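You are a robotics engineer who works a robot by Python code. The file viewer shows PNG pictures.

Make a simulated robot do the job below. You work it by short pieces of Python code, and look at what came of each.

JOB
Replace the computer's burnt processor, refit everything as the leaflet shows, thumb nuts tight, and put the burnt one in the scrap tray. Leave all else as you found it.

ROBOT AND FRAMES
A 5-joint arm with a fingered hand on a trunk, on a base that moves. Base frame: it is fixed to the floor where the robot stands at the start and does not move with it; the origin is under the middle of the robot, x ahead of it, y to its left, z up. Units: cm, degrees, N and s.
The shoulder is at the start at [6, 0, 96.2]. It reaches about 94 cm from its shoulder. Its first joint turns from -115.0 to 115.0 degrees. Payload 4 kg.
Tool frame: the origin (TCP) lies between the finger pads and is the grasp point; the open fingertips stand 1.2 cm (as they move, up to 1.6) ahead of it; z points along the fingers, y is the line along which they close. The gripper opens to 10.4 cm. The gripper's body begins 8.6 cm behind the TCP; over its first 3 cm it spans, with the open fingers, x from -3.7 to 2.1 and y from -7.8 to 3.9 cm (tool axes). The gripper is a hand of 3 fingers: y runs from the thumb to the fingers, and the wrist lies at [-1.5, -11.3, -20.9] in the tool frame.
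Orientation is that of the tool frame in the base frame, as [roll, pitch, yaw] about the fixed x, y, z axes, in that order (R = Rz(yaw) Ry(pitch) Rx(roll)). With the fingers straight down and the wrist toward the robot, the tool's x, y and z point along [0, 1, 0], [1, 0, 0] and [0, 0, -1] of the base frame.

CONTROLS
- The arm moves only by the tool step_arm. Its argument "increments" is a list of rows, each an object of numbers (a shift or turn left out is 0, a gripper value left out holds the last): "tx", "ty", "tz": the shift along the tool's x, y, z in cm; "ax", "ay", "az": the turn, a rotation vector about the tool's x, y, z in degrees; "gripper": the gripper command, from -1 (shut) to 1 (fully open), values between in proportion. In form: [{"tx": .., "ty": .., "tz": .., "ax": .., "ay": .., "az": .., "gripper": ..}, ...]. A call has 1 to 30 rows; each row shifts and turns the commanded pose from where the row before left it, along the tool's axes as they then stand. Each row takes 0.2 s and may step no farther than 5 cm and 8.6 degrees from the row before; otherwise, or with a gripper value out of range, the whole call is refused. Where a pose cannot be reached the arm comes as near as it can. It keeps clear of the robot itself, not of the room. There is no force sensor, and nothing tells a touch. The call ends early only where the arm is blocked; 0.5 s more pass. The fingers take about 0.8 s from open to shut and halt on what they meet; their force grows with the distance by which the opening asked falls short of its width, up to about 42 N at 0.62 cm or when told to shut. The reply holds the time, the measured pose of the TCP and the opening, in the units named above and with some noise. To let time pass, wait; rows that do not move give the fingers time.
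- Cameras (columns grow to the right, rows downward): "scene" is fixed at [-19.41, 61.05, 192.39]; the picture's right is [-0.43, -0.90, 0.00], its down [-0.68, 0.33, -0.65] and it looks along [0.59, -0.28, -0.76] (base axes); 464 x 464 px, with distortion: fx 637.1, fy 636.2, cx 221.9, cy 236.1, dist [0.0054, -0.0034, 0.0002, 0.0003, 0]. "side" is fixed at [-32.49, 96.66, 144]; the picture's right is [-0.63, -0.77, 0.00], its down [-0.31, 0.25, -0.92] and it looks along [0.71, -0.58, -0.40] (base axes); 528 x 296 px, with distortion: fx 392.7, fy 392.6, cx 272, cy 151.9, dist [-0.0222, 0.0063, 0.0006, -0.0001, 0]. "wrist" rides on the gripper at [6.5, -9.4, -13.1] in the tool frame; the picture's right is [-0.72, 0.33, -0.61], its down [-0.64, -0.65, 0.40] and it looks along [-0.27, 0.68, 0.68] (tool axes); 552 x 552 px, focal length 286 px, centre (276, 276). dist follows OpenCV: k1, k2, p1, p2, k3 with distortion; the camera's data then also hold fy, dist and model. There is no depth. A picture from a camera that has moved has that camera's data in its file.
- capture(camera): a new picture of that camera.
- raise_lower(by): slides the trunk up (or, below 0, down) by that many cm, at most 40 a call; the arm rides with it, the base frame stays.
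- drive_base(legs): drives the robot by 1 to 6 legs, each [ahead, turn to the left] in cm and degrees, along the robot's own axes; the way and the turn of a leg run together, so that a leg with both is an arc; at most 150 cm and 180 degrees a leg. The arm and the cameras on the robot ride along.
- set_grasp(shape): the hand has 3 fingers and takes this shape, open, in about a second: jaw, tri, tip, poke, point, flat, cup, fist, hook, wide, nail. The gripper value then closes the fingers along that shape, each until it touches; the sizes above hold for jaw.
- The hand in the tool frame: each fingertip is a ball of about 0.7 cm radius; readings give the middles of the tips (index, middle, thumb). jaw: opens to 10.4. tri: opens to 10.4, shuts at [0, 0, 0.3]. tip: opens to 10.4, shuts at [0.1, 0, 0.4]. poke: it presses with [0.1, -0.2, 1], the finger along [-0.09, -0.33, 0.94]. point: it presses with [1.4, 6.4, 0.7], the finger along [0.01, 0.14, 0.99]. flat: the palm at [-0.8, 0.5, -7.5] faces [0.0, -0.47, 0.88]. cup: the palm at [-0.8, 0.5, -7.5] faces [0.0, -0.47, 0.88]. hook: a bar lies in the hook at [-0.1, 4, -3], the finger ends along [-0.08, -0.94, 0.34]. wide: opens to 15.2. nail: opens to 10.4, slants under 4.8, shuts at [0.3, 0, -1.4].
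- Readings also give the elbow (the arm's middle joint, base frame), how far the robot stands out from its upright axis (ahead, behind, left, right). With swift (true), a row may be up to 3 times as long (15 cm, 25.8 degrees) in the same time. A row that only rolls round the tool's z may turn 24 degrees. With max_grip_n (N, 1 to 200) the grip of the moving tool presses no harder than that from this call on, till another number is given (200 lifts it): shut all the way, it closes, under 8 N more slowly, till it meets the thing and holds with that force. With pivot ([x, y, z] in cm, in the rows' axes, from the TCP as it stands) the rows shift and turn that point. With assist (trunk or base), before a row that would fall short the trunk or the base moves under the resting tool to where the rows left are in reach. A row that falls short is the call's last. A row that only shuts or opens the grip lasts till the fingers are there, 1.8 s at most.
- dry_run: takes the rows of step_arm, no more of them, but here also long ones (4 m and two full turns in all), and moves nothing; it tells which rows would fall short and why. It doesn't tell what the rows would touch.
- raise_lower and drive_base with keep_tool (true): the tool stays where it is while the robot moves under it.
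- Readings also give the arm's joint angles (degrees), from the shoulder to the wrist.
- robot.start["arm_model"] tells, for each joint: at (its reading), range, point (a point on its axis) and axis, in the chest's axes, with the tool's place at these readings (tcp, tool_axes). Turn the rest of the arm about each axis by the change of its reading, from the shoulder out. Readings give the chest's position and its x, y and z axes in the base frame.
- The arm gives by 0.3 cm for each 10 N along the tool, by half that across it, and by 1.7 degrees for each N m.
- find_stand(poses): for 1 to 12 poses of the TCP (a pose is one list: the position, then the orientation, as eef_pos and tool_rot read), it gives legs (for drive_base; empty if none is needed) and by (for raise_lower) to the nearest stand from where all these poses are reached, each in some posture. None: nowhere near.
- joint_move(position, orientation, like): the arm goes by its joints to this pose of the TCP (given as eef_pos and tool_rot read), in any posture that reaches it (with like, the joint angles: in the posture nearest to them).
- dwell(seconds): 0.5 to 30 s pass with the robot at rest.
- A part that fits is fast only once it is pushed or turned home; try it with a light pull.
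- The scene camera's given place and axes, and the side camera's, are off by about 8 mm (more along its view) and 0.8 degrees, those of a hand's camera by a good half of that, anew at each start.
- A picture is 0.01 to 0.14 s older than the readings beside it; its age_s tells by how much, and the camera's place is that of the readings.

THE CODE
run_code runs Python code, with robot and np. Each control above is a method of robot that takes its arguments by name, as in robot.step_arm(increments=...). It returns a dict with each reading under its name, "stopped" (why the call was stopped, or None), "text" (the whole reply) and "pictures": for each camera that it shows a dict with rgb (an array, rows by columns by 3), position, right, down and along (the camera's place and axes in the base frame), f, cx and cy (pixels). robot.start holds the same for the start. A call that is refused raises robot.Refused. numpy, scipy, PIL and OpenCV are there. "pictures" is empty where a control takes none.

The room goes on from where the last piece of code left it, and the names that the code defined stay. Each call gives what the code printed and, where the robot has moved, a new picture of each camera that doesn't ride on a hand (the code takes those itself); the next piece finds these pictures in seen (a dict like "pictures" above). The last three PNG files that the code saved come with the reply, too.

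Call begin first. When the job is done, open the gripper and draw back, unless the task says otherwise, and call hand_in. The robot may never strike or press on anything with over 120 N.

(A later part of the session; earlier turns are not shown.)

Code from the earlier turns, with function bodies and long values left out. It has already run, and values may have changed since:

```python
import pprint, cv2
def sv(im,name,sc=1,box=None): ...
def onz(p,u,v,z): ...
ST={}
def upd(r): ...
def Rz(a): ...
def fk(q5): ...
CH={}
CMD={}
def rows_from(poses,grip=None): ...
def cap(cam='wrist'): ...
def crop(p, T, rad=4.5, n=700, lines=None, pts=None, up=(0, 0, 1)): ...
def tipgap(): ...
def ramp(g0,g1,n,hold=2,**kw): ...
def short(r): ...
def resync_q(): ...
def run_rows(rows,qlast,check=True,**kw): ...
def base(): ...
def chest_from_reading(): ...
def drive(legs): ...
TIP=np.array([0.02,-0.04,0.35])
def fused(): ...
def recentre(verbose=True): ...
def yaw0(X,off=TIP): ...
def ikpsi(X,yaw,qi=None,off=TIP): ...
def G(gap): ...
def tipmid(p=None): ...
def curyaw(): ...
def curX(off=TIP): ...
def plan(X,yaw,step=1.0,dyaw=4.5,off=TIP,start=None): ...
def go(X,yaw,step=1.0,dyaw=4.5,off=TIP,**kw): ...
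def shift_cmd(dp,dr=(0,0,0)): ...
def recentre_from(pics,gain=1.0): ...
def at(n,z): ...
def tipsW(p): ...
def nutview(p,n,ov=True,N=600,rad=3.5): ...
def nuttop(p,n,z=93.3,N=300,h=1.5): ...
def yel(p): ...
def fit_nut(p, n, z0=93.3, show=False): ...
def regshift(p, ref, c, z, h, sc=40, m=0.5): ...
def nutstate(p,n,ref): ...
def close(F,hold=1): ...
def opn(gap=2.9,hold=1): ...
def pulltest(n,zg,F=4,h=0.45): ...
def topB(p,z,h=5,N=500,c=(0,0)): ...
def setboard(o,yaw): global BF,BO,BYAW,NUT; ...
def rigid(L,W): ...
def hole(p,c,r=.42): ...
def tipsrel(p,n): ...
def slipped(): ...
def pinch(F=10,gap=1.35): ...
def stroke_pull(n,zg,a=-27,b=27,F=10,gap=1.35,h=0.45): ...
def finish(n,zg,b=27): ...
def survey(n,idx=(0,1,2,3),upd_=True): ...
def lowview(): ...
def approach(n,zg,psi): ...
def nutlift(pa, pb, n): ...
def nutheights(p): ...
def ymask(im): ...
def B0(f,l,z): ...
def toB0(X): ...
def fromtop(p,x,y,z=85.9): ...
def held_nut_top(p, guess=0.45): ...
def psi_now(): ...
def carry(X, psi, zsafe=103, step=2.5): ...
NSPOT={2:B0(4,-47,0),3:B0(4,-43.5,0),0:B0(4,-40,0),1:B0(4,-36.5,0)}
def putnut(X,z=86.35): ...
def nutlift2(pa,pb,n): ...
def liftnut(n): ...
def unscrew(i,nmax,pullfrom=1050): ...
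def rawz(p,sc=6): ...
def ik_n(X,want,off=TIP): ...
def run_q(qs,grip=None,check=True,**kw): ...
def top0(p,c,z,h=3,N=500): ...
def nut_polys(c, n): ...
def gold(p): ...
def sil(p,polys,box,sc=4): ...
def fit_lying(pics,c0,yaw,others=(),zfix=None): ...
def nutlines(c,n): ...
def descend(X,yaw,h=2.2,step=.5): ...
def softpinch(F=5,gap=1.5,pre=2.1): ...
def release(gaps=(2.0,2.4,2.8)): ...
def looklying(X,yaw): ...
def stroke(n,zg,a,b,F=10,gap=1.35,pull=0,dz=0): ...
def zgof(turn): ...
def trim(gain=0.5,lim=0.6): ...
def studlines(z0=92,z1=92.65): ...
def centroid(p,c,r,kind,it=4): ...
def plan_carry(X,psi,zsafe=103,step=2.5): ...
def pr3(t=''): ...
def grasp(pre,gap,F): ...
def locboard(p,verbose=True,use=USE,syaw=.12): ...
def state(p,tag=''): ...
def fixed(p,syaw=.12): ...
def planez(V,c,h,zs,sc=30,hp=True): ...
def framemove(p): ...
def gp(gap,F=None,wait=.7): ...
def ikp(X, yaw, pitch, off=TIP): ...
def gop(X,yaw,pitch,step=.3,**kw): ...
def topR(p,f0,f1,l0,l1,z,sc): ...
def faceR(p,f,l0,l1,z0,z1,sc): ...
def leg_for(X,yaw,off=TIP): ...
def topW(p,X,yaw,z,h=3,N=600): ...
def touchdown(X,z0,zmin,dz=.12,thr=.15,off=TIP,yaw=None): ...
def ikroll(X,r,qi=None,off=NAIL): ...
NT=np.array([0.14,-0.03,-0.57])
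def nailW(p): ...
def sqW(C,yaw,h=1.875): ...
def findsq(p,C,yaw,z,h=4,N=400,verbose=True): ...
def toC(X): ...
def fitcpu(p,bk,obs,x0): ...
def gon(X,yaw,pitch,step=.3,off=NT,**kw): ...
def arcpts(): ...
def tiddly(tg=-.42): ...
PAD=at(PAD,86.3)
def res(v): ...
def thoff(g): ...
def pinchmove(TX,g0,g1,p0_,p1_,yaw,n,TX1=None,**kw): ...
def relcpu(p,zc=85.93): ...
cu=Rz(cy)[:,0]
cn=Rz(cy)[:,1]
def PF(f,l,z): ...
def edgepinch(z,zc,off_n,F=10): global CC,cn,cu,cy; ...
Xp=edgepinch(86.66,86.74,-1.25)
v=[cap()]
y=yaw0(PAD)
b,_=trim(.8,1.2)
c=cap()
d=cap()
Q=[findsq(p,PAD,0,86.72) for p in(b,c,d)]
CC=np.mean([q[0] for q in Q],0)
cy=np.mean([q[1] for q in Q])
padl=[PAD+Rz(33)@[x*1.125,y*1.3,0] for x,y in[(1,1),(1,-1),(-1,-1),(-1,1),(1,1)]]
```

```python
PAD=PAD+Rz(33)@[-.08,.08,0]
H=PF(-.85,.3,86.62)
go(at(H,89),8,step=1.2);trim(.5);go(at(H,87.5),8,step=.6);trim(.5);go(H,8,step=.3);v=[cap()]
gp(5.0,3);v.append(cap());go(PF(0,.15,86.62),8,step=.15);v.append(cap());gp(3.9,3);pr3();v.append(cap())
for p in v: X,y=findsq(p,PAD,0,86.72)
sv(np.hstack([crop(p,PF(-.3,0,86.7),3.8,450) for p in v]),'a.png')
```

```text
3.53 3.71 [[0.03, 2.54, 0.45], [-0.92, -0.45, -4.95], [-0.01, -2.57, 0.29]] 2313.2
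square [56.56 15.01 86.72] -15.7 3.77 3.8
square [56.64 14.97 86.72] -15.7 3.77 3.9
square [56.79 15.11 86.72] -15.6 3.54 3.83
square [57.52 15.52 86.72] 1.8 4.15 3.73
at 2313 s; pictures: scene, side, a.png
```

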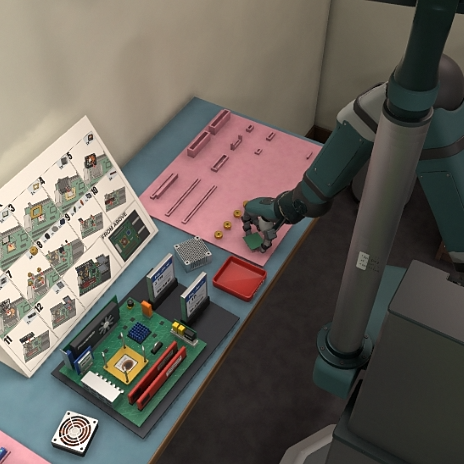

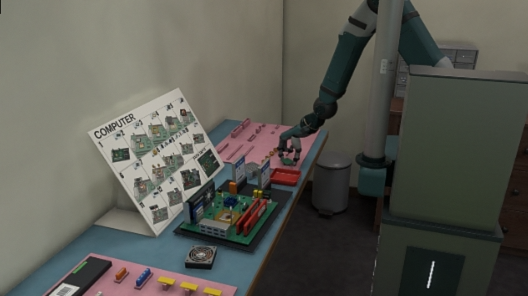

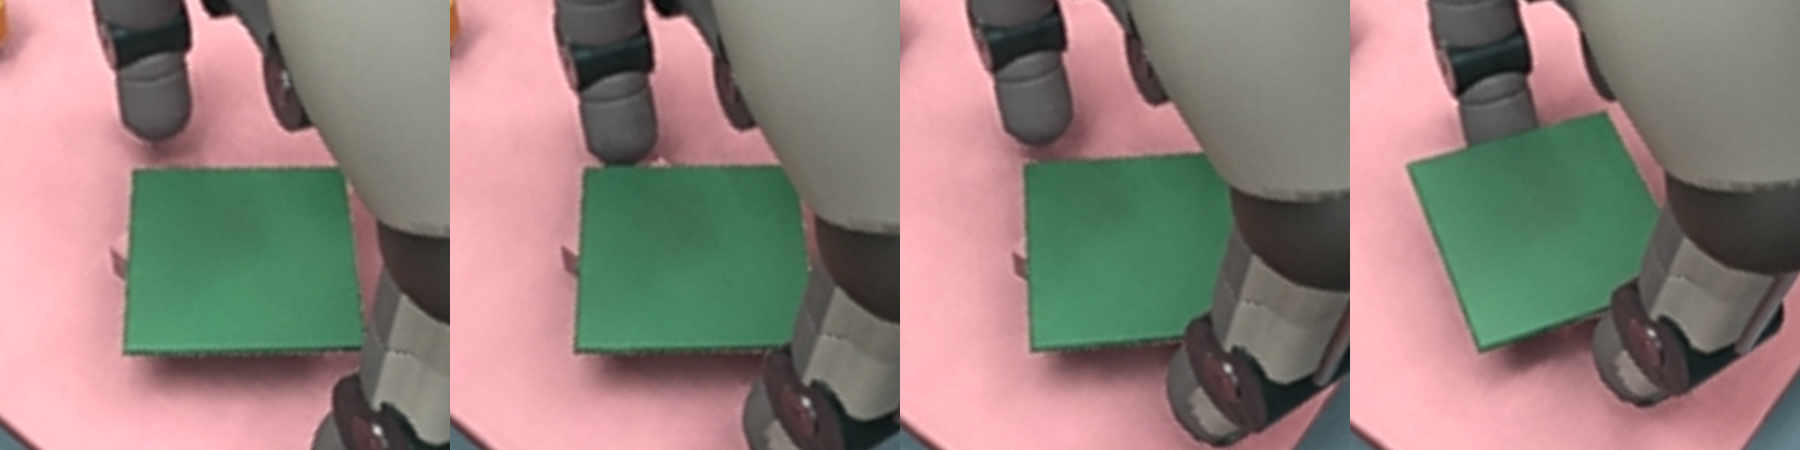

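```python
v=[]
for y,g in((24,4.0),(38,4.0)):
    gp(5.0,3);go(PF(0,0,86.72),y,step=.2);gp(g,3);pr3();v.append(cap());findsq(v[-1],PAD,20,86.72)
gp(5.2,3);v.append(cap());findsq(v[-1],PAD,20,86.72)
sv(np.hstack([crop(p,PF(-.3,0,86.7),3.8,600) for p in v]),'a.png')
```

```text
3.63 3.79 [[-0.05, 2.61, 0.41], [-0.84, -0.35, -5.01], [-0.06, -2.58, 0.31]] 2318.4
square [57.5  15.52 86.72] 7.7 3.77 3.94
 3.85 3.94 [[0.02, 2.64, 0.32], [-0.94, -0.46, -4.99], [-0.01, -2.7, 0.35]] 2323.8
square [57.43 15.55 86.72] 21.9 3.93 3.79
square [57.36 15.52 86.72] 22.5 3.84 3.78
at 2326 s; pictures: scene, side, a.png
```

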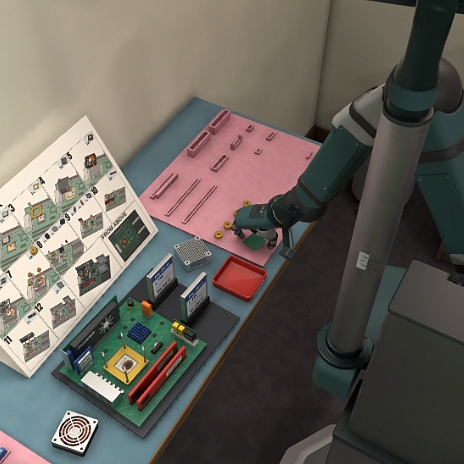

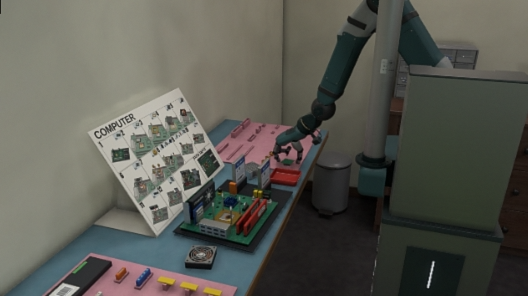

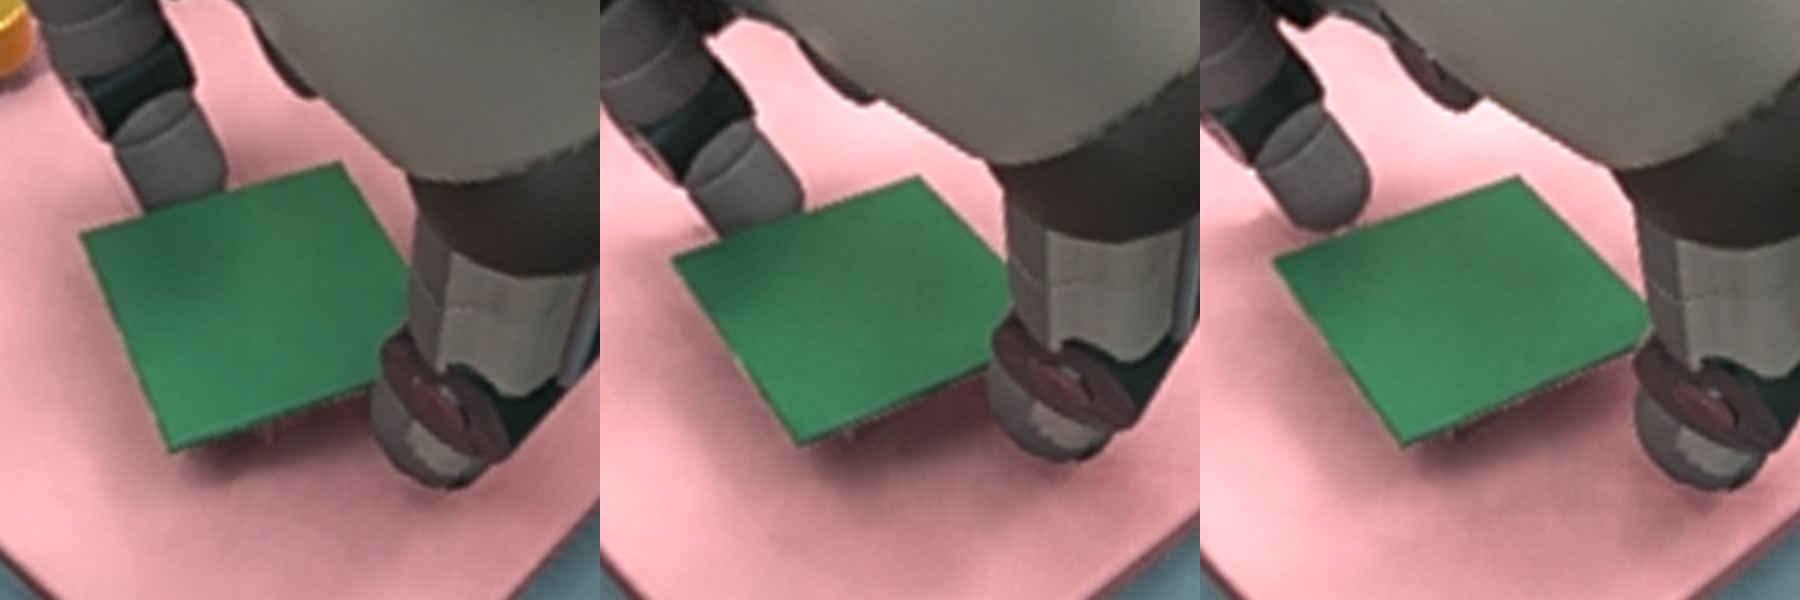

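```python
go(PF(-.1,0,86.72),47,step=.2);gp(3.95,3);pr3();gp(5.4,3);go(PF(0,0,90.5),33,step=.8)
go(PF(-.5,-3,91),25,step=1);b,_=trim(.5,1);go(curX(),0);c=cap();go(curX(),33);d=cap()
Q=[findsq(p,PAD,30,86.74) for p in(b,c,d)]
CC=np.mean([q[0] for q in Q],0);cy=np.mean([q[1] for q in Q]);print(Rz(-33)@(CC-PAD),cy)
padl=[PAD+Rz(33)@[x*1.125,y*1.3,0] for x,y in[(1,1),(1,-1),(-1,-1),(-1,1),(1,1)]]
sv(np.hstack([crop(p,CC,3.5,600,lines=[sqW(CC,cy),padl]) for p in(b,c,d)]),'a.png')
```

```text
3.68 3.82 [[0.05, 2.47, 0.4], [-0.9, -0.47, -4.95], [0.06, -2.75, 0.27]] 2329.1
square [57.25 15.32 86.74] 30.0 3.76 3.74
square [57.11 15.44 86.74] 29.6 3.73 3.76
square [57.1  15.36 86.74] 30.0 3.74 3.72
[-0.23  0.29  0.44] 29.86358379324277
at 2338 s; pictures: scene, side, a.png
```

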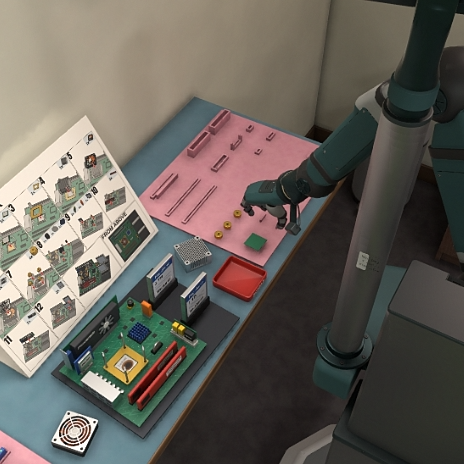

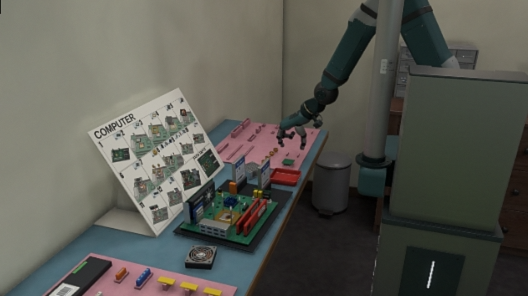

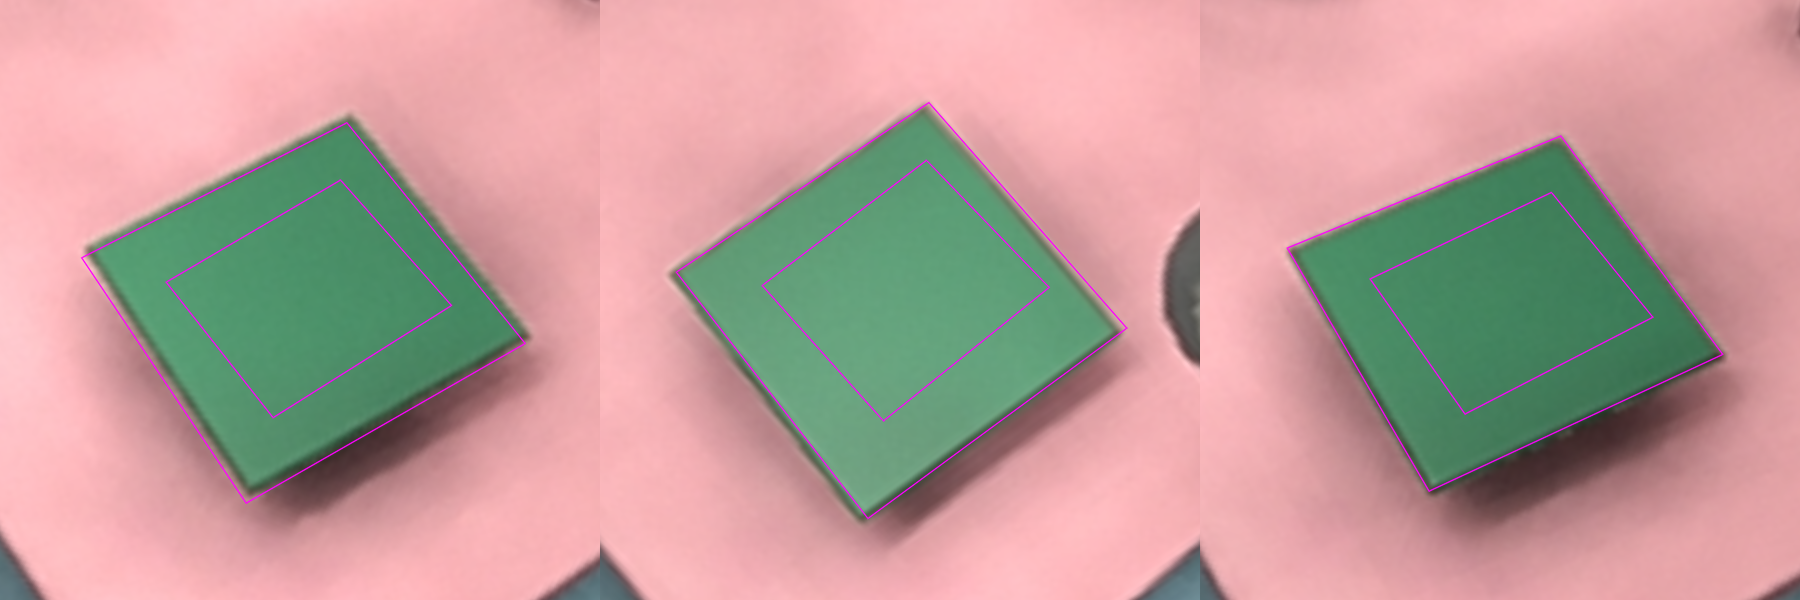

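```python
go(PF(-.1,.27,89),33,step=1);trim(.5);go(PF(-.1,.27,87.4),33,step=.6);go(PF(-.1,.27,86.72),33,step=.3);gp(4.2,3);go(PF(.55,.25,86.72),33,step=.15);gp(5.2,3);go(PF(.55,.25,88.8),33,step=.6);gp(3.5,3)
a=cap();X,y=findsq(a,PAD,30,86.74);e=Rz(-33)@(X-PAD);print(e);pr3()
def inoff(g): return np.array([0,(g+1.4)/2,.38])
def toP(X): return np.r_[(Rz(-33)@(np.array(X)-PAD))[:2],X[2]-85.5]
def pm2(TX1,g0,g1,p1_,yaw,n,offf,**kw):
    TX=curX(offf(g0));p0_=np.degrees(np.arcsin(CMD['R'][2,1]));y0=curyaw()
    qs=[ikp(TX+(TX1-TX)*k/n,y0+(yaw-y0)*k/n,p0_+(p1_-p0_)*k/n,offf(g0+(g1-g0)*k/n)) for k in range(1,n+1)]
    rows=rows_from([fk(q) for q in qs])
    if g0!=g1:
        for k,r in enumerate(rows): r['gripper']=G(g0+(g1-g0)*(k+1)/n)
    run_rows(rows,qs[-1],True,**kw)
uf=e[0]+1.865;LL=e[1]
pm2(PF(uf-.05,LL,85.5+2.6),3.5,3.5,-8,32,4,inoff);trim(.5);v=[]
for du,z in((-.05,1.9),(0,1.5),(.08,1.1)):
    pm2(PF(uf+du,LL,85.5+z),3.5,3.5,-8,32,3,inoff);c=cap();v.append(c);print([toP(t) for t in tipsW(c)[::2]])
sv(np.hstack([crop(p,PF(.5,.3,87),3.8,600,pts=tipsW(p)[::2]) for p in v]),'a.png')
```

```text
square [57.66 15.71 86.74] 30.6 3.75 3.76
[0.37 0.29 0.44]
 3.59 3.7 [[-0.02, 2.48, 0.37], [-0.91, -0.47, -4.74], [0.01, -2.62, 0.39]] 2349.3
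[array([2.29, 0.28, 2.07]), array([-2.77,  0.39,  2.74])]
[array([2.34, 0.28, 1.61]), array([-2.71,  0.39,  2.28])]
[array([2.41, 0.14, 1.26]), array([-2.65,  0.26,  1.93])]
at 2353 s; pictures: scene, side, a.png
```

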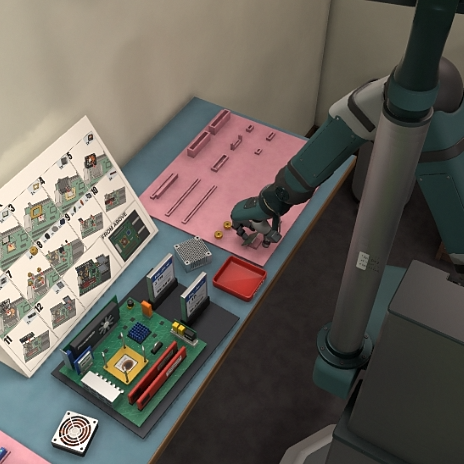

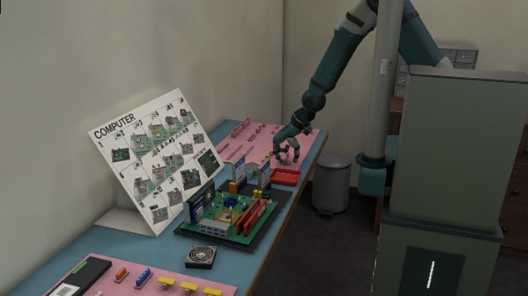

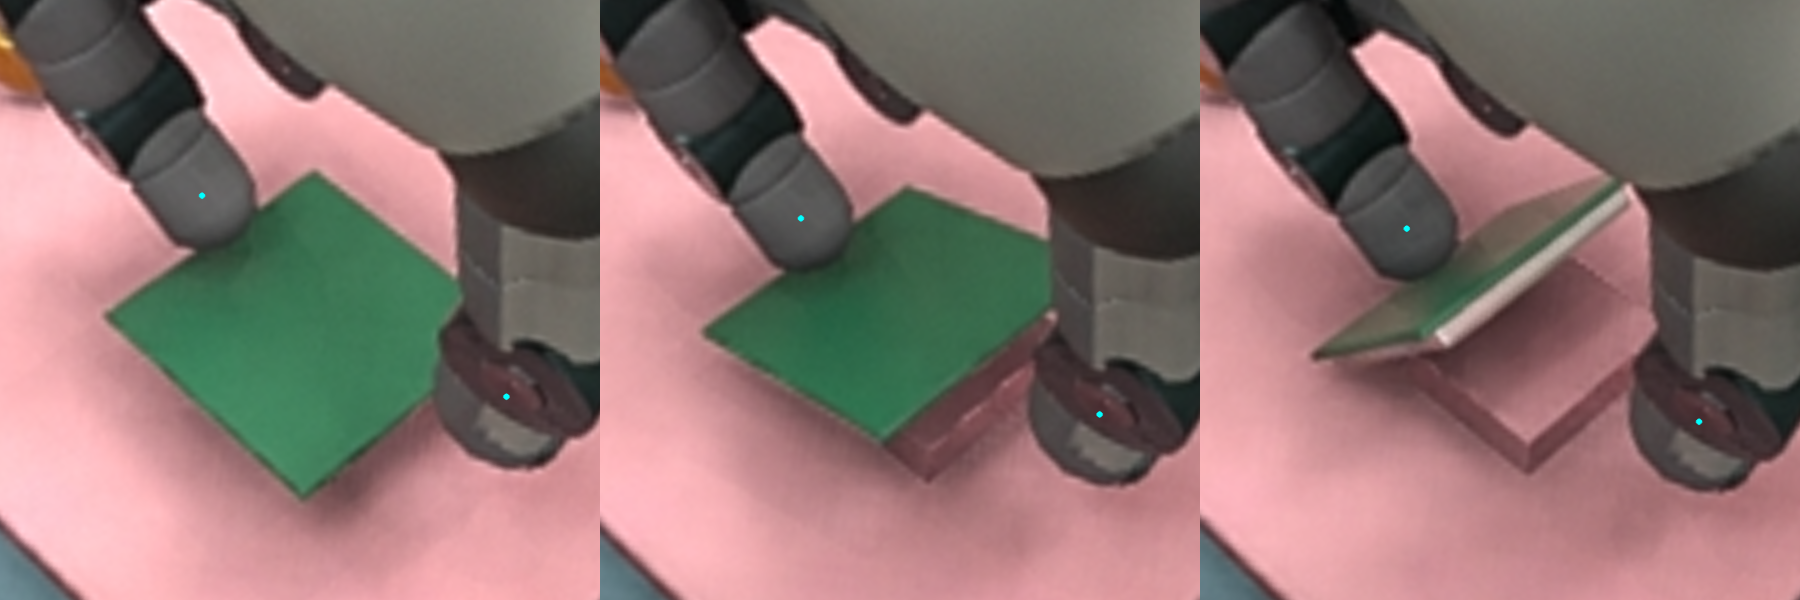

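```python
v=[cap()]
pm2(PF(uf+.08,LL,85.5+1.1),3.5,1.9,-11,32,6,inoff,max_grip_n=3);upd(robot.dwell(seconds=.5));c=cap();v.append(c);pr3();print([toP(t) for t in tipsW(c)[::2]])
pm2(PF(uf+.15,LL,85.5+1.25),1.9,1.1,-12,32,4,inoff);upd(robot.dwell(seconds=.5));c=cap();v.append(c);pr3();print([toP(t) for t in tipsW(c)[::2]])
sv(np.hstack([crop(p,PF(.8,.3,87.2),3.8,600,pts=tipsW(p)[::2]) for p in v]),'a.png')
```

```text
2.04 1.72 [[0.07, 1.59, 0.27], [-0.88, -0.37, -5.28], [0.05, -1.53, 0.33]] 2355.4
[array([2.35, 0.46, 1.43]), array([-0.72,  0.47,  1.96])]
 1.07 0.9 [[0.1, 1.03, 0.33], [-0.88, -0.37, -5.28], [0.02, -1.27, 0.29]] 2357.0
[array([2.13, 0.48, 1.46]), array([-0.11,  0.43,  2.  ])]
at 2357 s; pictures: scene, side, a.png
```

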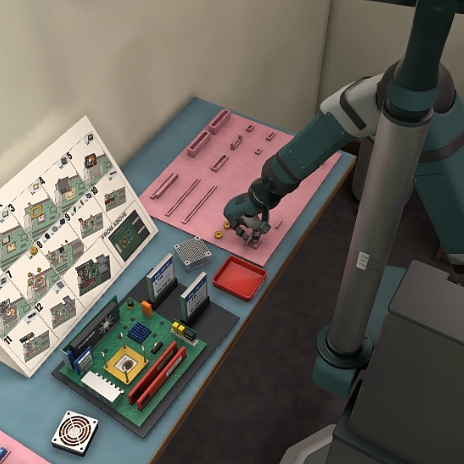

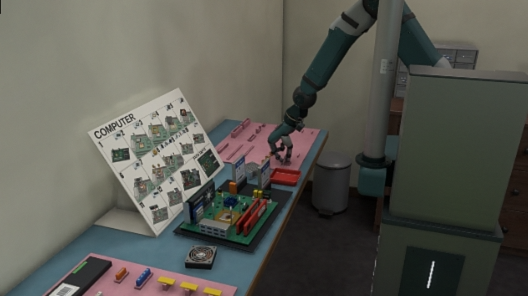

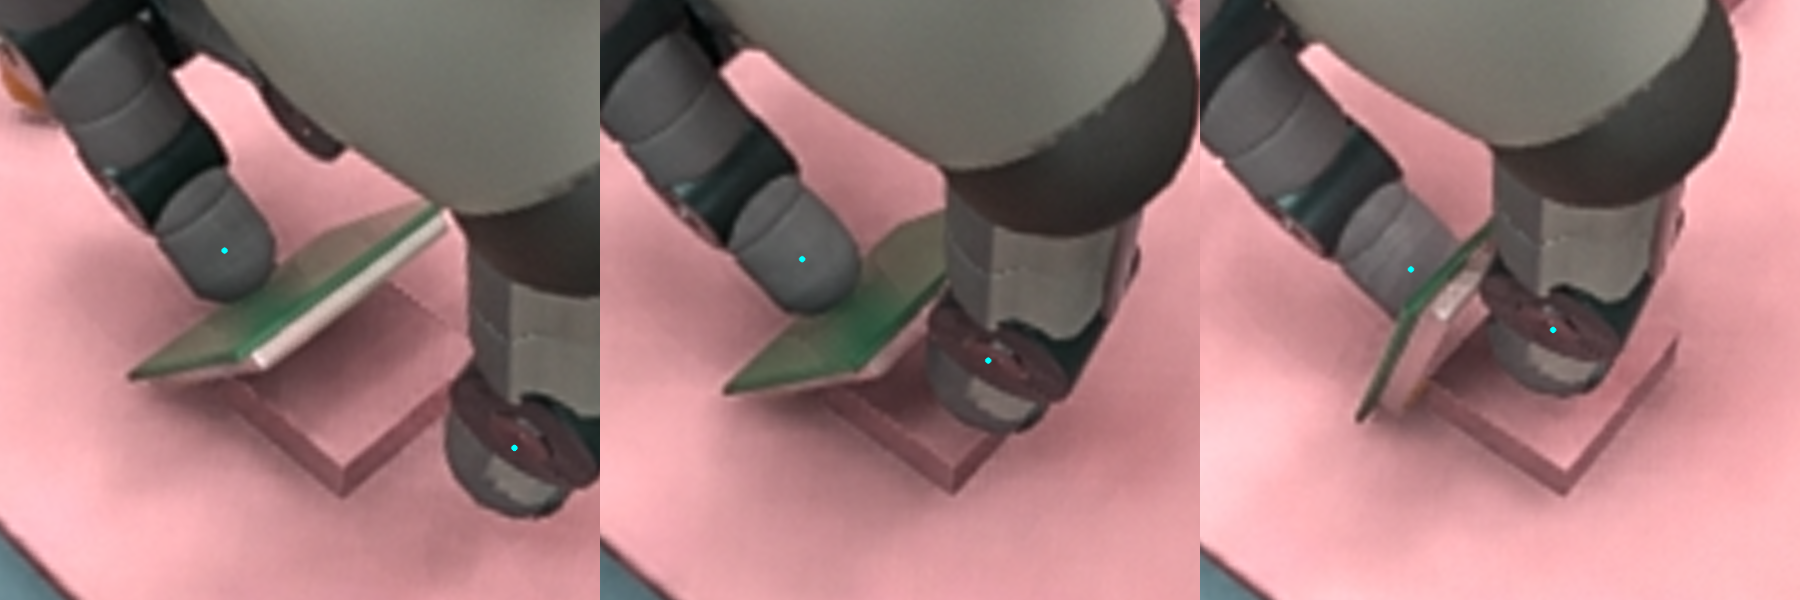

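```python
print({k:toP(at(x,86)).round(2) for k,x in NSPOT.items()})
TX=curX(thoff(1.1));print(toP(TX));v=[]
pm2(TX+Rz(33)@[.6,0,-.05],1.1,1.1,-12,32,4,thoff);v.append(cap())
pm2(TX+Rz(33)@[1.2,0,-.1],1.1,1.1,-12,32,4,thoff);v.append(cap());print([toP(t) for t in tipsW(v[-1])[::2]])
pm2(TX+Rz(33)@[1.0,0,-.05],1.1,2.2,-12,32,5,thoff);v.append(cap());print([toP(t) for t in tipsW(v[-1])[::2]])
sv(np.hstack([crop(p,PF(2,.3,87),3.8,600,pts=tipsW(p)[::2]) for p in v]),'a.png')
```

```text
{2: array([ 6.92, -8.55,  0.5 ]), 3: array([ 7.2 , -5.06,  0.5 ]), 0: array([7.79, 2.52, 0.5 ]), 1: array([ 7.53, -0.87,  0.5 ])}
[-0.16  0.35  1.87]
[array([3.41, 0.46, 1.2 ]), array([0.87, 0.31, 1.9 ])]
[array([4.51, 0.38, 1.11]), array([0.88, 0.28, 1.91])]
at 2362 s; pictures: scene, side, a.png
```

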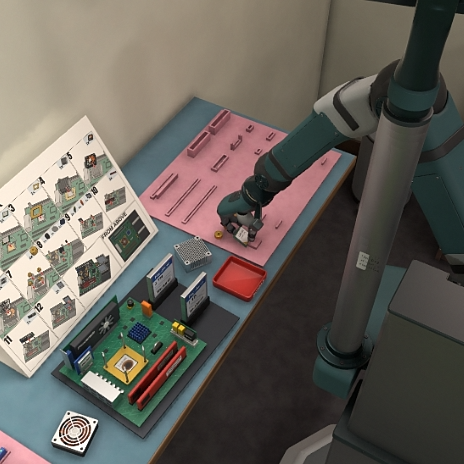

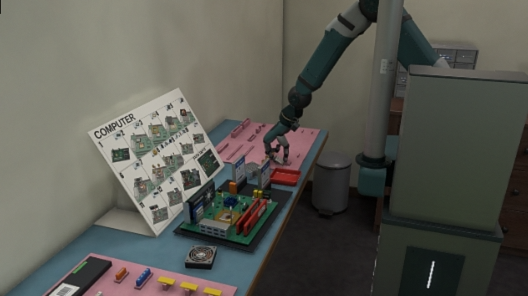

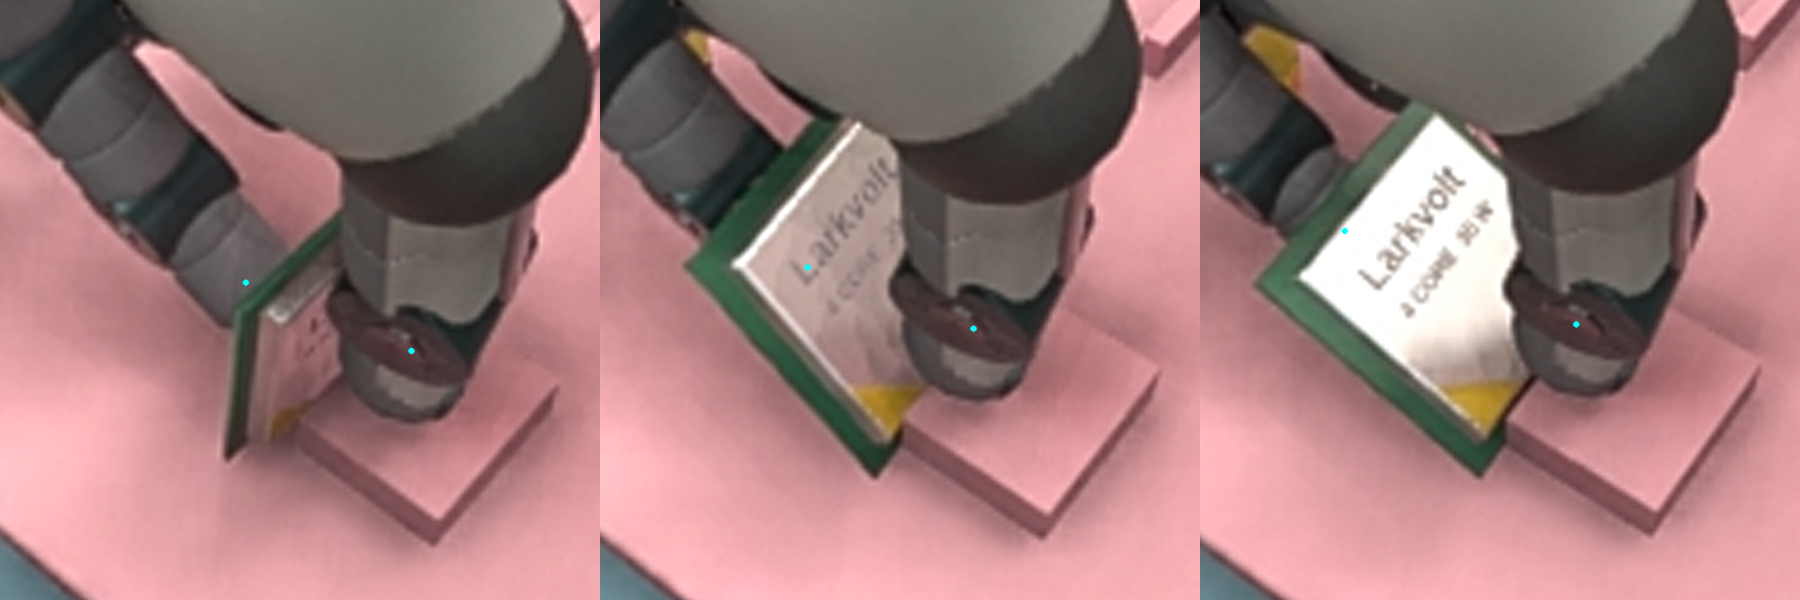

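```python
pm2(TX+Rz(33)@[1.0,0,0],2.2,3.3,-11,32,6,thoff);upd(robot.dwell(seconds=.5));v=[cap()];print([toP(t) for t in tipsW(v[-1])[::2]])
X=curX();gon(at(X,87.6),32,-8,step=.3,off=TIP);v.append(cap());gon(at(X,91),25,0,step=1,off=TIP);gp(4.5,5)
go(PF(2.5,-3,91.5),20,step=1);v.append(cap())
sv(np.hstack([crop(p,PF(3,.3,86),4,600) for p in v]),'a.png')
```

```text
[array([5.8 , 0.31, 1.01]), array([0.88, 0.52, 2.02])]
at 2370 s; pictures: scene, side, a.png
```

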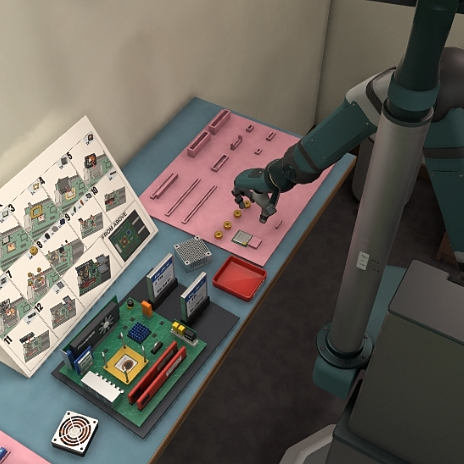

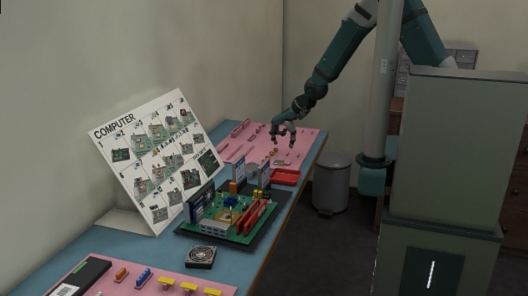

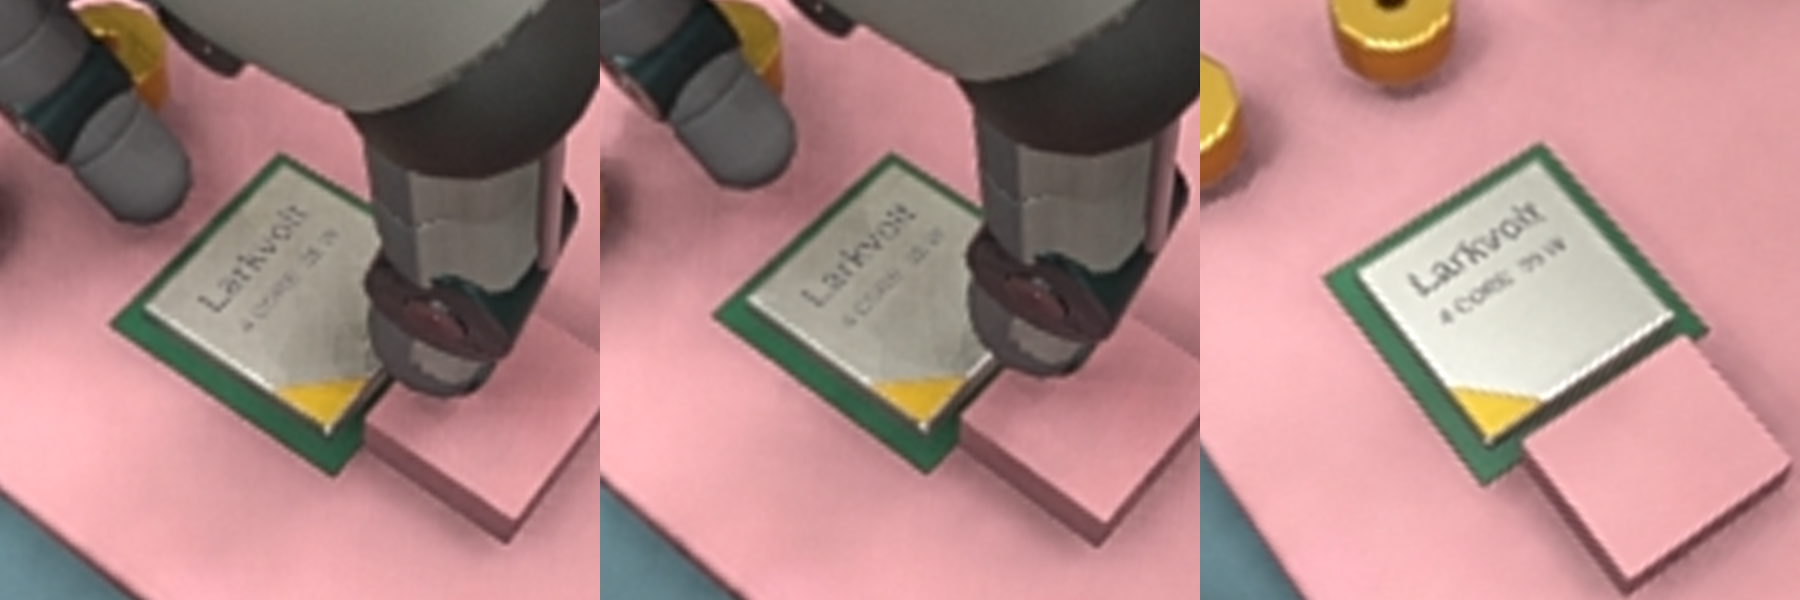

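```python
go(PF(1,-8,95),12,step=1.5);a=cap()
im=topW(a,PF(2,-3,86),33,86.0,8,800).copy()
for k in range(-8,9,2):
    cv2.line(im,(400+50*k,0),(400+50*k,12),(0,0,0),1);cv2.putText(im,str(-3-k),(395+50*k,26),0,.45,(0,0,0));cv2.line(im,(0,400+50*k),(12,400+50*k),(0,0,0),1);cv2.putText(im,str(2-k),(14,405+50*k),0,.45,(0,0,0))
sv(im,'a.png')
```

```text
at 2371 s; pictures: scene, side, a.png
```

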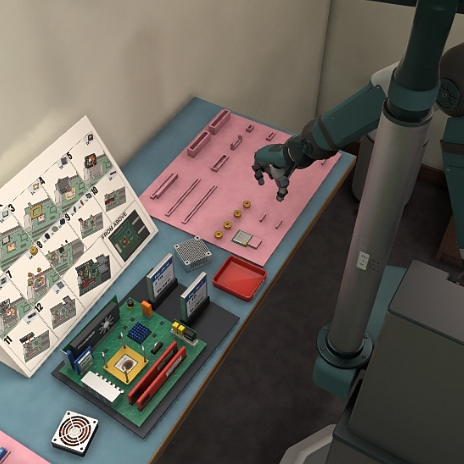

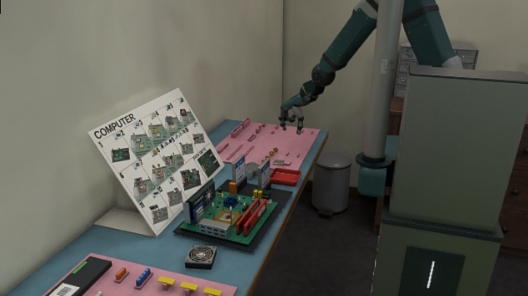

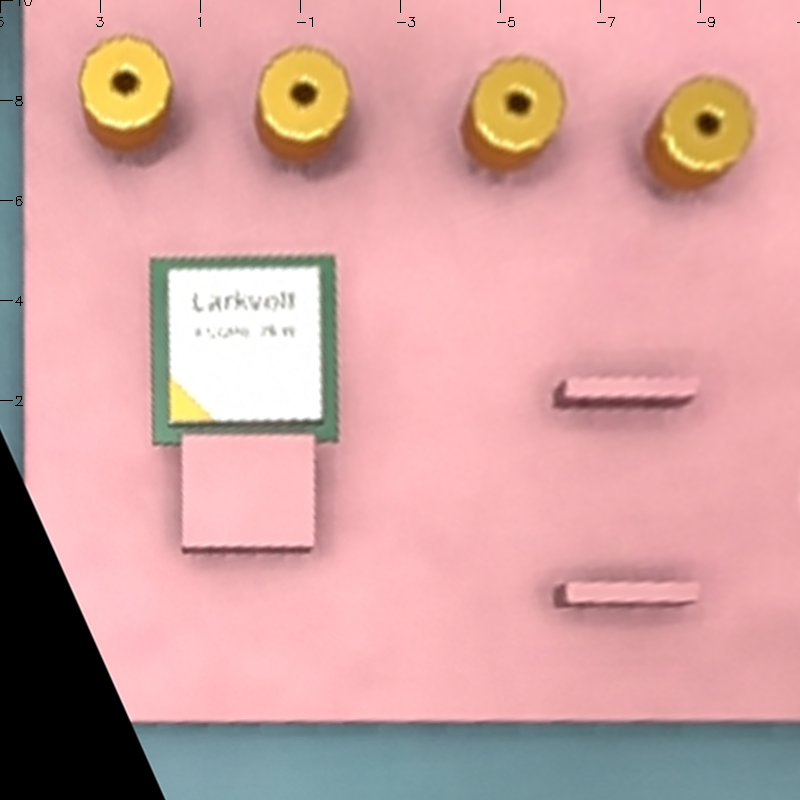

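```python
gp(.4,5)
go(PF(3.0,3.1,89),33,step=1.5);trim(.5);go(PF(3.0,3.1,87.2),33,step=.7);trim(.5);go(PF(3.0,3.1,86.5),33,step=.35);v=[cap()]
go(PF(3.0,.8,86.5),33,step=.3);v.append(cap());findsq(v[-1],PF(3,-1.5,0),33,85.65)
go(PF(3.0,-1.45,86.5),33,step=.3);v.append(cap());go(PF(3.0,-1.0,86.55),33,step=.4);go(PF(3,-1,90),25,step=1);go(PF(2,-6,91),18,step=1.2);v.append(cap());X,y=findsq(v[-1],PF(3,-3.5,0),33,85.65);print(toP(X),y)
sv(np.hstack([crop(p,PF(2.5,-1.5,86),4.5,450) for p in v]),'a.png')
```

```text
square [60.38 13.97 85.65] 42.3 0.43 1.63
square [62.27 14.01 85.65] 37.5 3.69 3.7
[ 3.32 -3.64  0.15] 37.492576599121094
at 2385 s; pictures: scene, side, a.png
```

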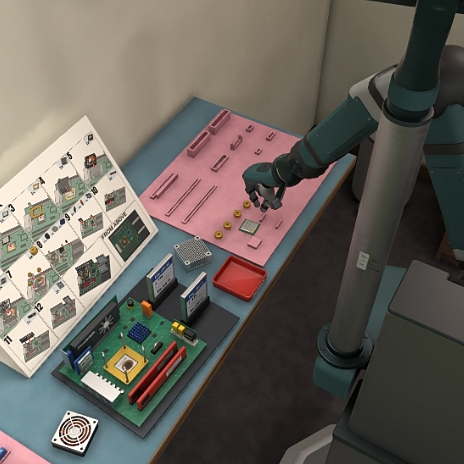

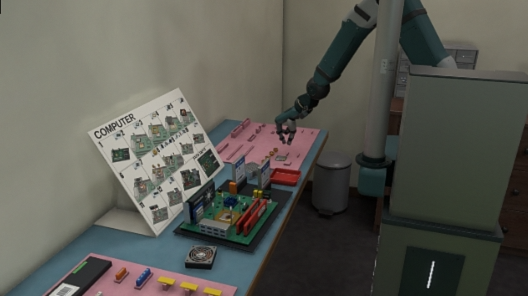

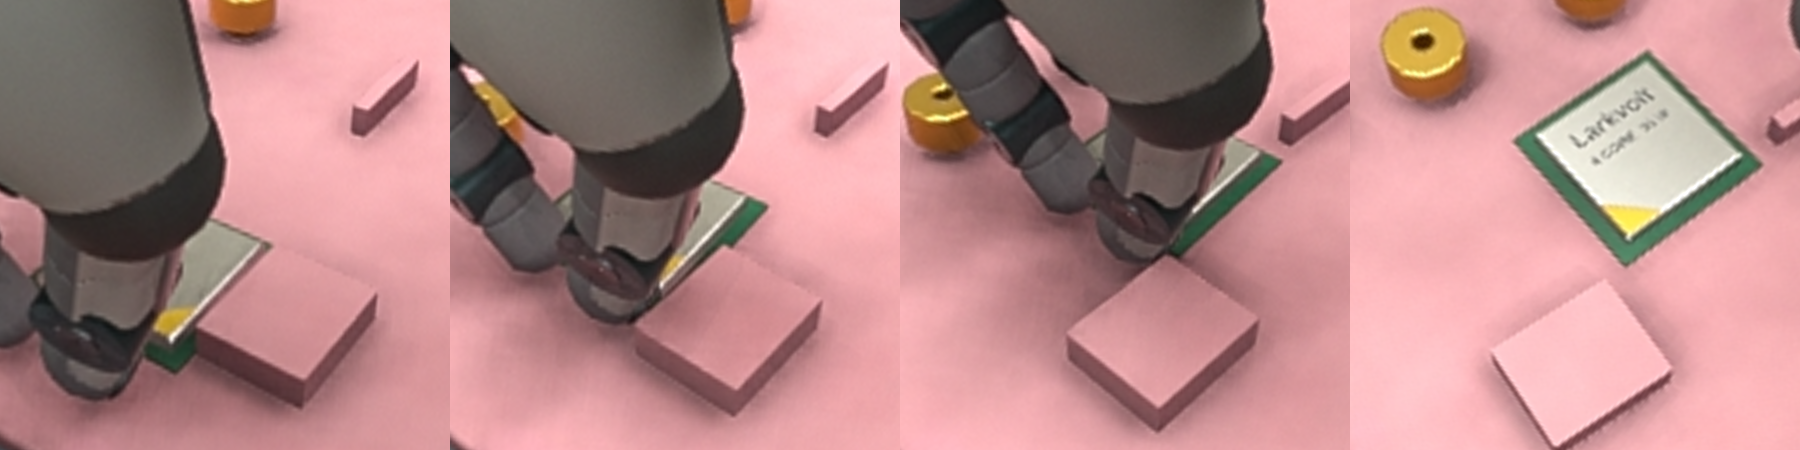

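```python
gp(3.4,3)
go(PF(3.32,-3.64,89),33,step=1.5);trim(.5);go(PF(3.32,-3.64,87.2),33,step=.7);trim(.5);go(PF(3.32,-3.64,86.5),33,step=.35);v=[cap()]
gp(2.9,3);pr3();go(PF(1.6,-3.68,86.5),29,step=.25);v.append(cap());go(PF(-.1,-3.7,86.5),24,step=.25);v.append(cap());gp(3.5,3)
go(PF(0,-3.7,90),22,step=1);upd(robot.set_grasp(shape='nail'));gp(3.7,8);go(PF(-.5,-6.5,91),15,step=1.2,off=NT);v.append(cap());X,y=findsq(v[-1],PF(0,-3.7,0),33,85.65);print(toP(X),y)
sv(np.hstack([crop(p,PF(1.5,-3.6,86),4.5,450) for p in v]),'a.png')
```

```text
2.82 2.97 [[-0.02, 2.18, 0.53], [-0.91, -0.4, -4.84], [-0.03, -2.19, 0.3]] 2392.6
square [59.68 12.36 85.65] 31.5 3.7 3.69
[ 0.25 -3.62  0.15] 31.451842308044434
at 2404 s; pictures: scene, side, a.png
```

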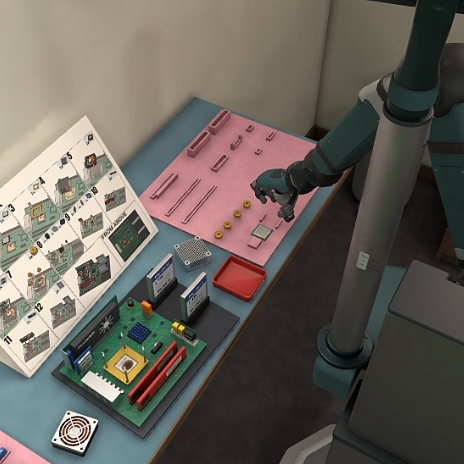

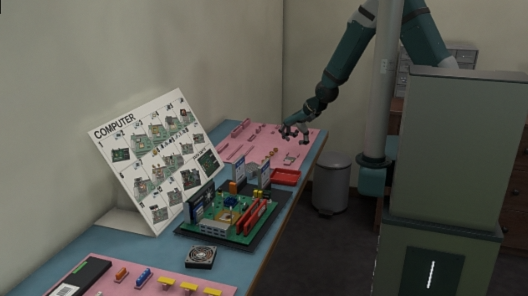

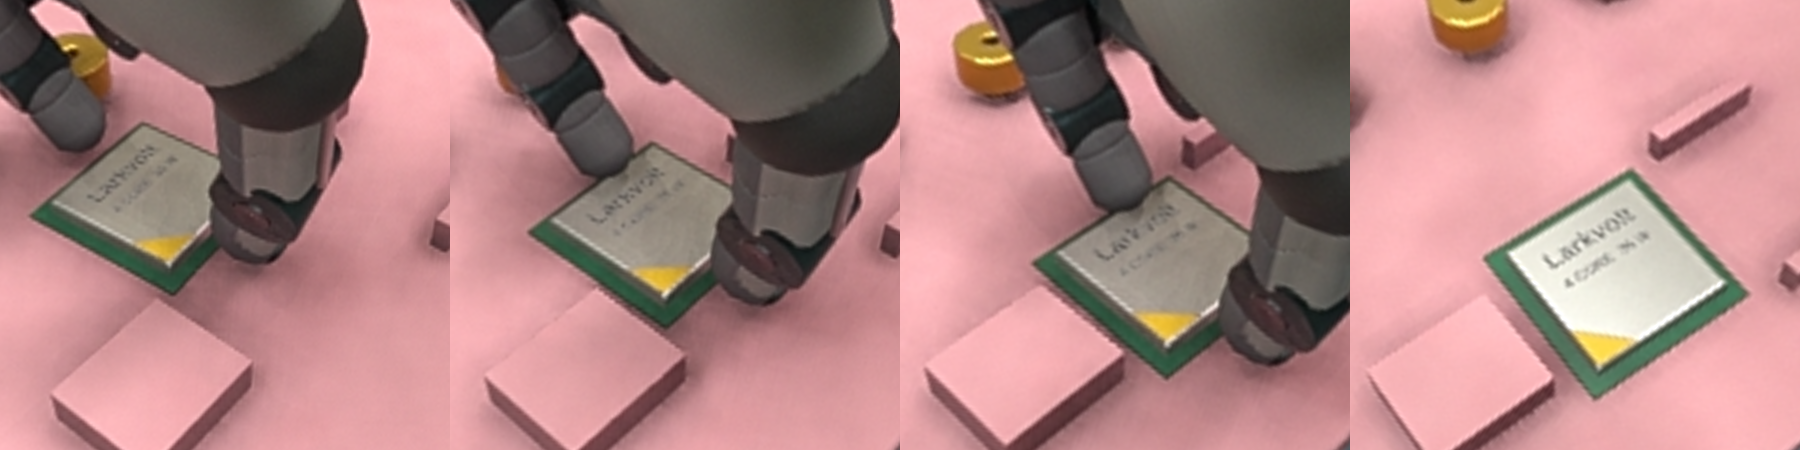

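```python
for u,v_ in((315,208),(332,216),(350,208)): X=onz(seen['side'],u,v_,0);print(X,CH['C'].T@(X-at(CH['c'],0)))
print({k:ST[k] for k in ST if 'stand' in k or 'extent' in k or 'out' in k});print(ST['text'][-700:])
CC=PF(.25,-3.62,85.65);print(leg_for(CC,28,NT),yaw0(CC,NT))
```

```text
[128.89 -73.99   0.  ] [131.43  56.89  -0.1 ]
[114.53 -75.6    0.  ] [124.93  44.    -0.09]
[113.52 -92.69   0.  ] [138.67  33.8   -0.11]
{'stands out': [28.6, 28.6, 52.0, 32.6], "joints allow a turn about the tool's z of": [0.0, 0.0], 'out of reach, approached as far as the arm can': "row 4 (row 4: the arm can't take that pose from this posture; short by 1.8 cm and 7.0 degrees)"}
Traceback (most recent call last):
  File "code165", line 2, in <module>
    print({k:ST[k] for k in ST if 'stand' in k or 'extent' in k or 'out' in k});print(ST['text'][-700:])
                                                                                      ~~^^^^^^^^
KeyError: 'text'
at 2404 s; pictures: none, as the robot has not moved
```

```python
CC=PF(.25,-3.62,85.65);X=at(curX(NT),97);go(X,yaw0(X,NT),step=1.5,off=NT)
d=leg_for(CC,30,NT);print(d);drive([[d,0]]);resync_q();recentre();y=yaw0(CC,NT);print(y)
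carry(at(CC,92)-3*Rz(y)[:,1],0,zsafe=97);b,_=trim(.8,1.2);go(curX(),y+20);c=cap();go(curX(),y-25);d=cap();go(curX(),y)
Q=[findsq(p,CC,30,85.63) for p in(b,c,d)]
CC=np.mean([q[0] for q in Q],0);cy=np.mean([q[1] for q in Q]);print(toP(CC),cy)
def relcpu(p,zc=85.93):
    X,y=findsq(p,CC,cy,zc,3.2,400,False);d=nailW(p)-X;return np.array([d@Rz(y)[:,0],d@Rz(y)[:,1],nailW(p)[2]]),X,y
cu=Rz(cy)[:,0];cn=Rz(cy)[:,1];Xp=CC-.15*cu
gp(3.3,10);pr3();go(at(Xp,88),cy,step=1,off=NT);trim(.5);go(at(Xp,86.8),cy,step=.6,off=NT);trim(.5);go(at(Xp,86.3),cy,step=.3,off=NT);a=cap();print(nailW(a)-CC)
sv(np.hstack([crop(a,CC+[0,0,.5],3,700,lines=[sqW(at(CC,85.65),cy,1.865),sqW(at(CC,85.95),cy,1.55)],pts=tipsW(a)[::2]),cv2.resize(a['rgb'],(700,700))]),'a.png')
```

```text
14.370051783996024
stopped None chest [ 17.48  -7.46 112.05] -56.74 shoulder B [-48.57 -45.53 112.04] err (array([-0.  , -0.05,  0.11]), array([ 0.13,  0.05, -0.1 ]))
recentre [0.06 0.03 0.04] [-0.03 -0.01  0.07] 0.028
30.626152211327227
square [59.75 12.3  85.63] 31.3 3.69 3.68
square [59.8  12.35 85.63] 32.2 3.68 3.7
square [59.81 12.33 85.63] 30.7 3.71 3.7
[ 0.32 -3.7   0.13] 31.387237548828125
 3.3 3.5 [[0.16, 2.33, -1.39], [-0.94, -0.4, -4.63], [0.14, -2.57, -1.54]] 2416.3
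[-0.17 -0.04  0.81]
at 2419 s; pictures: scene, side, a.png
```

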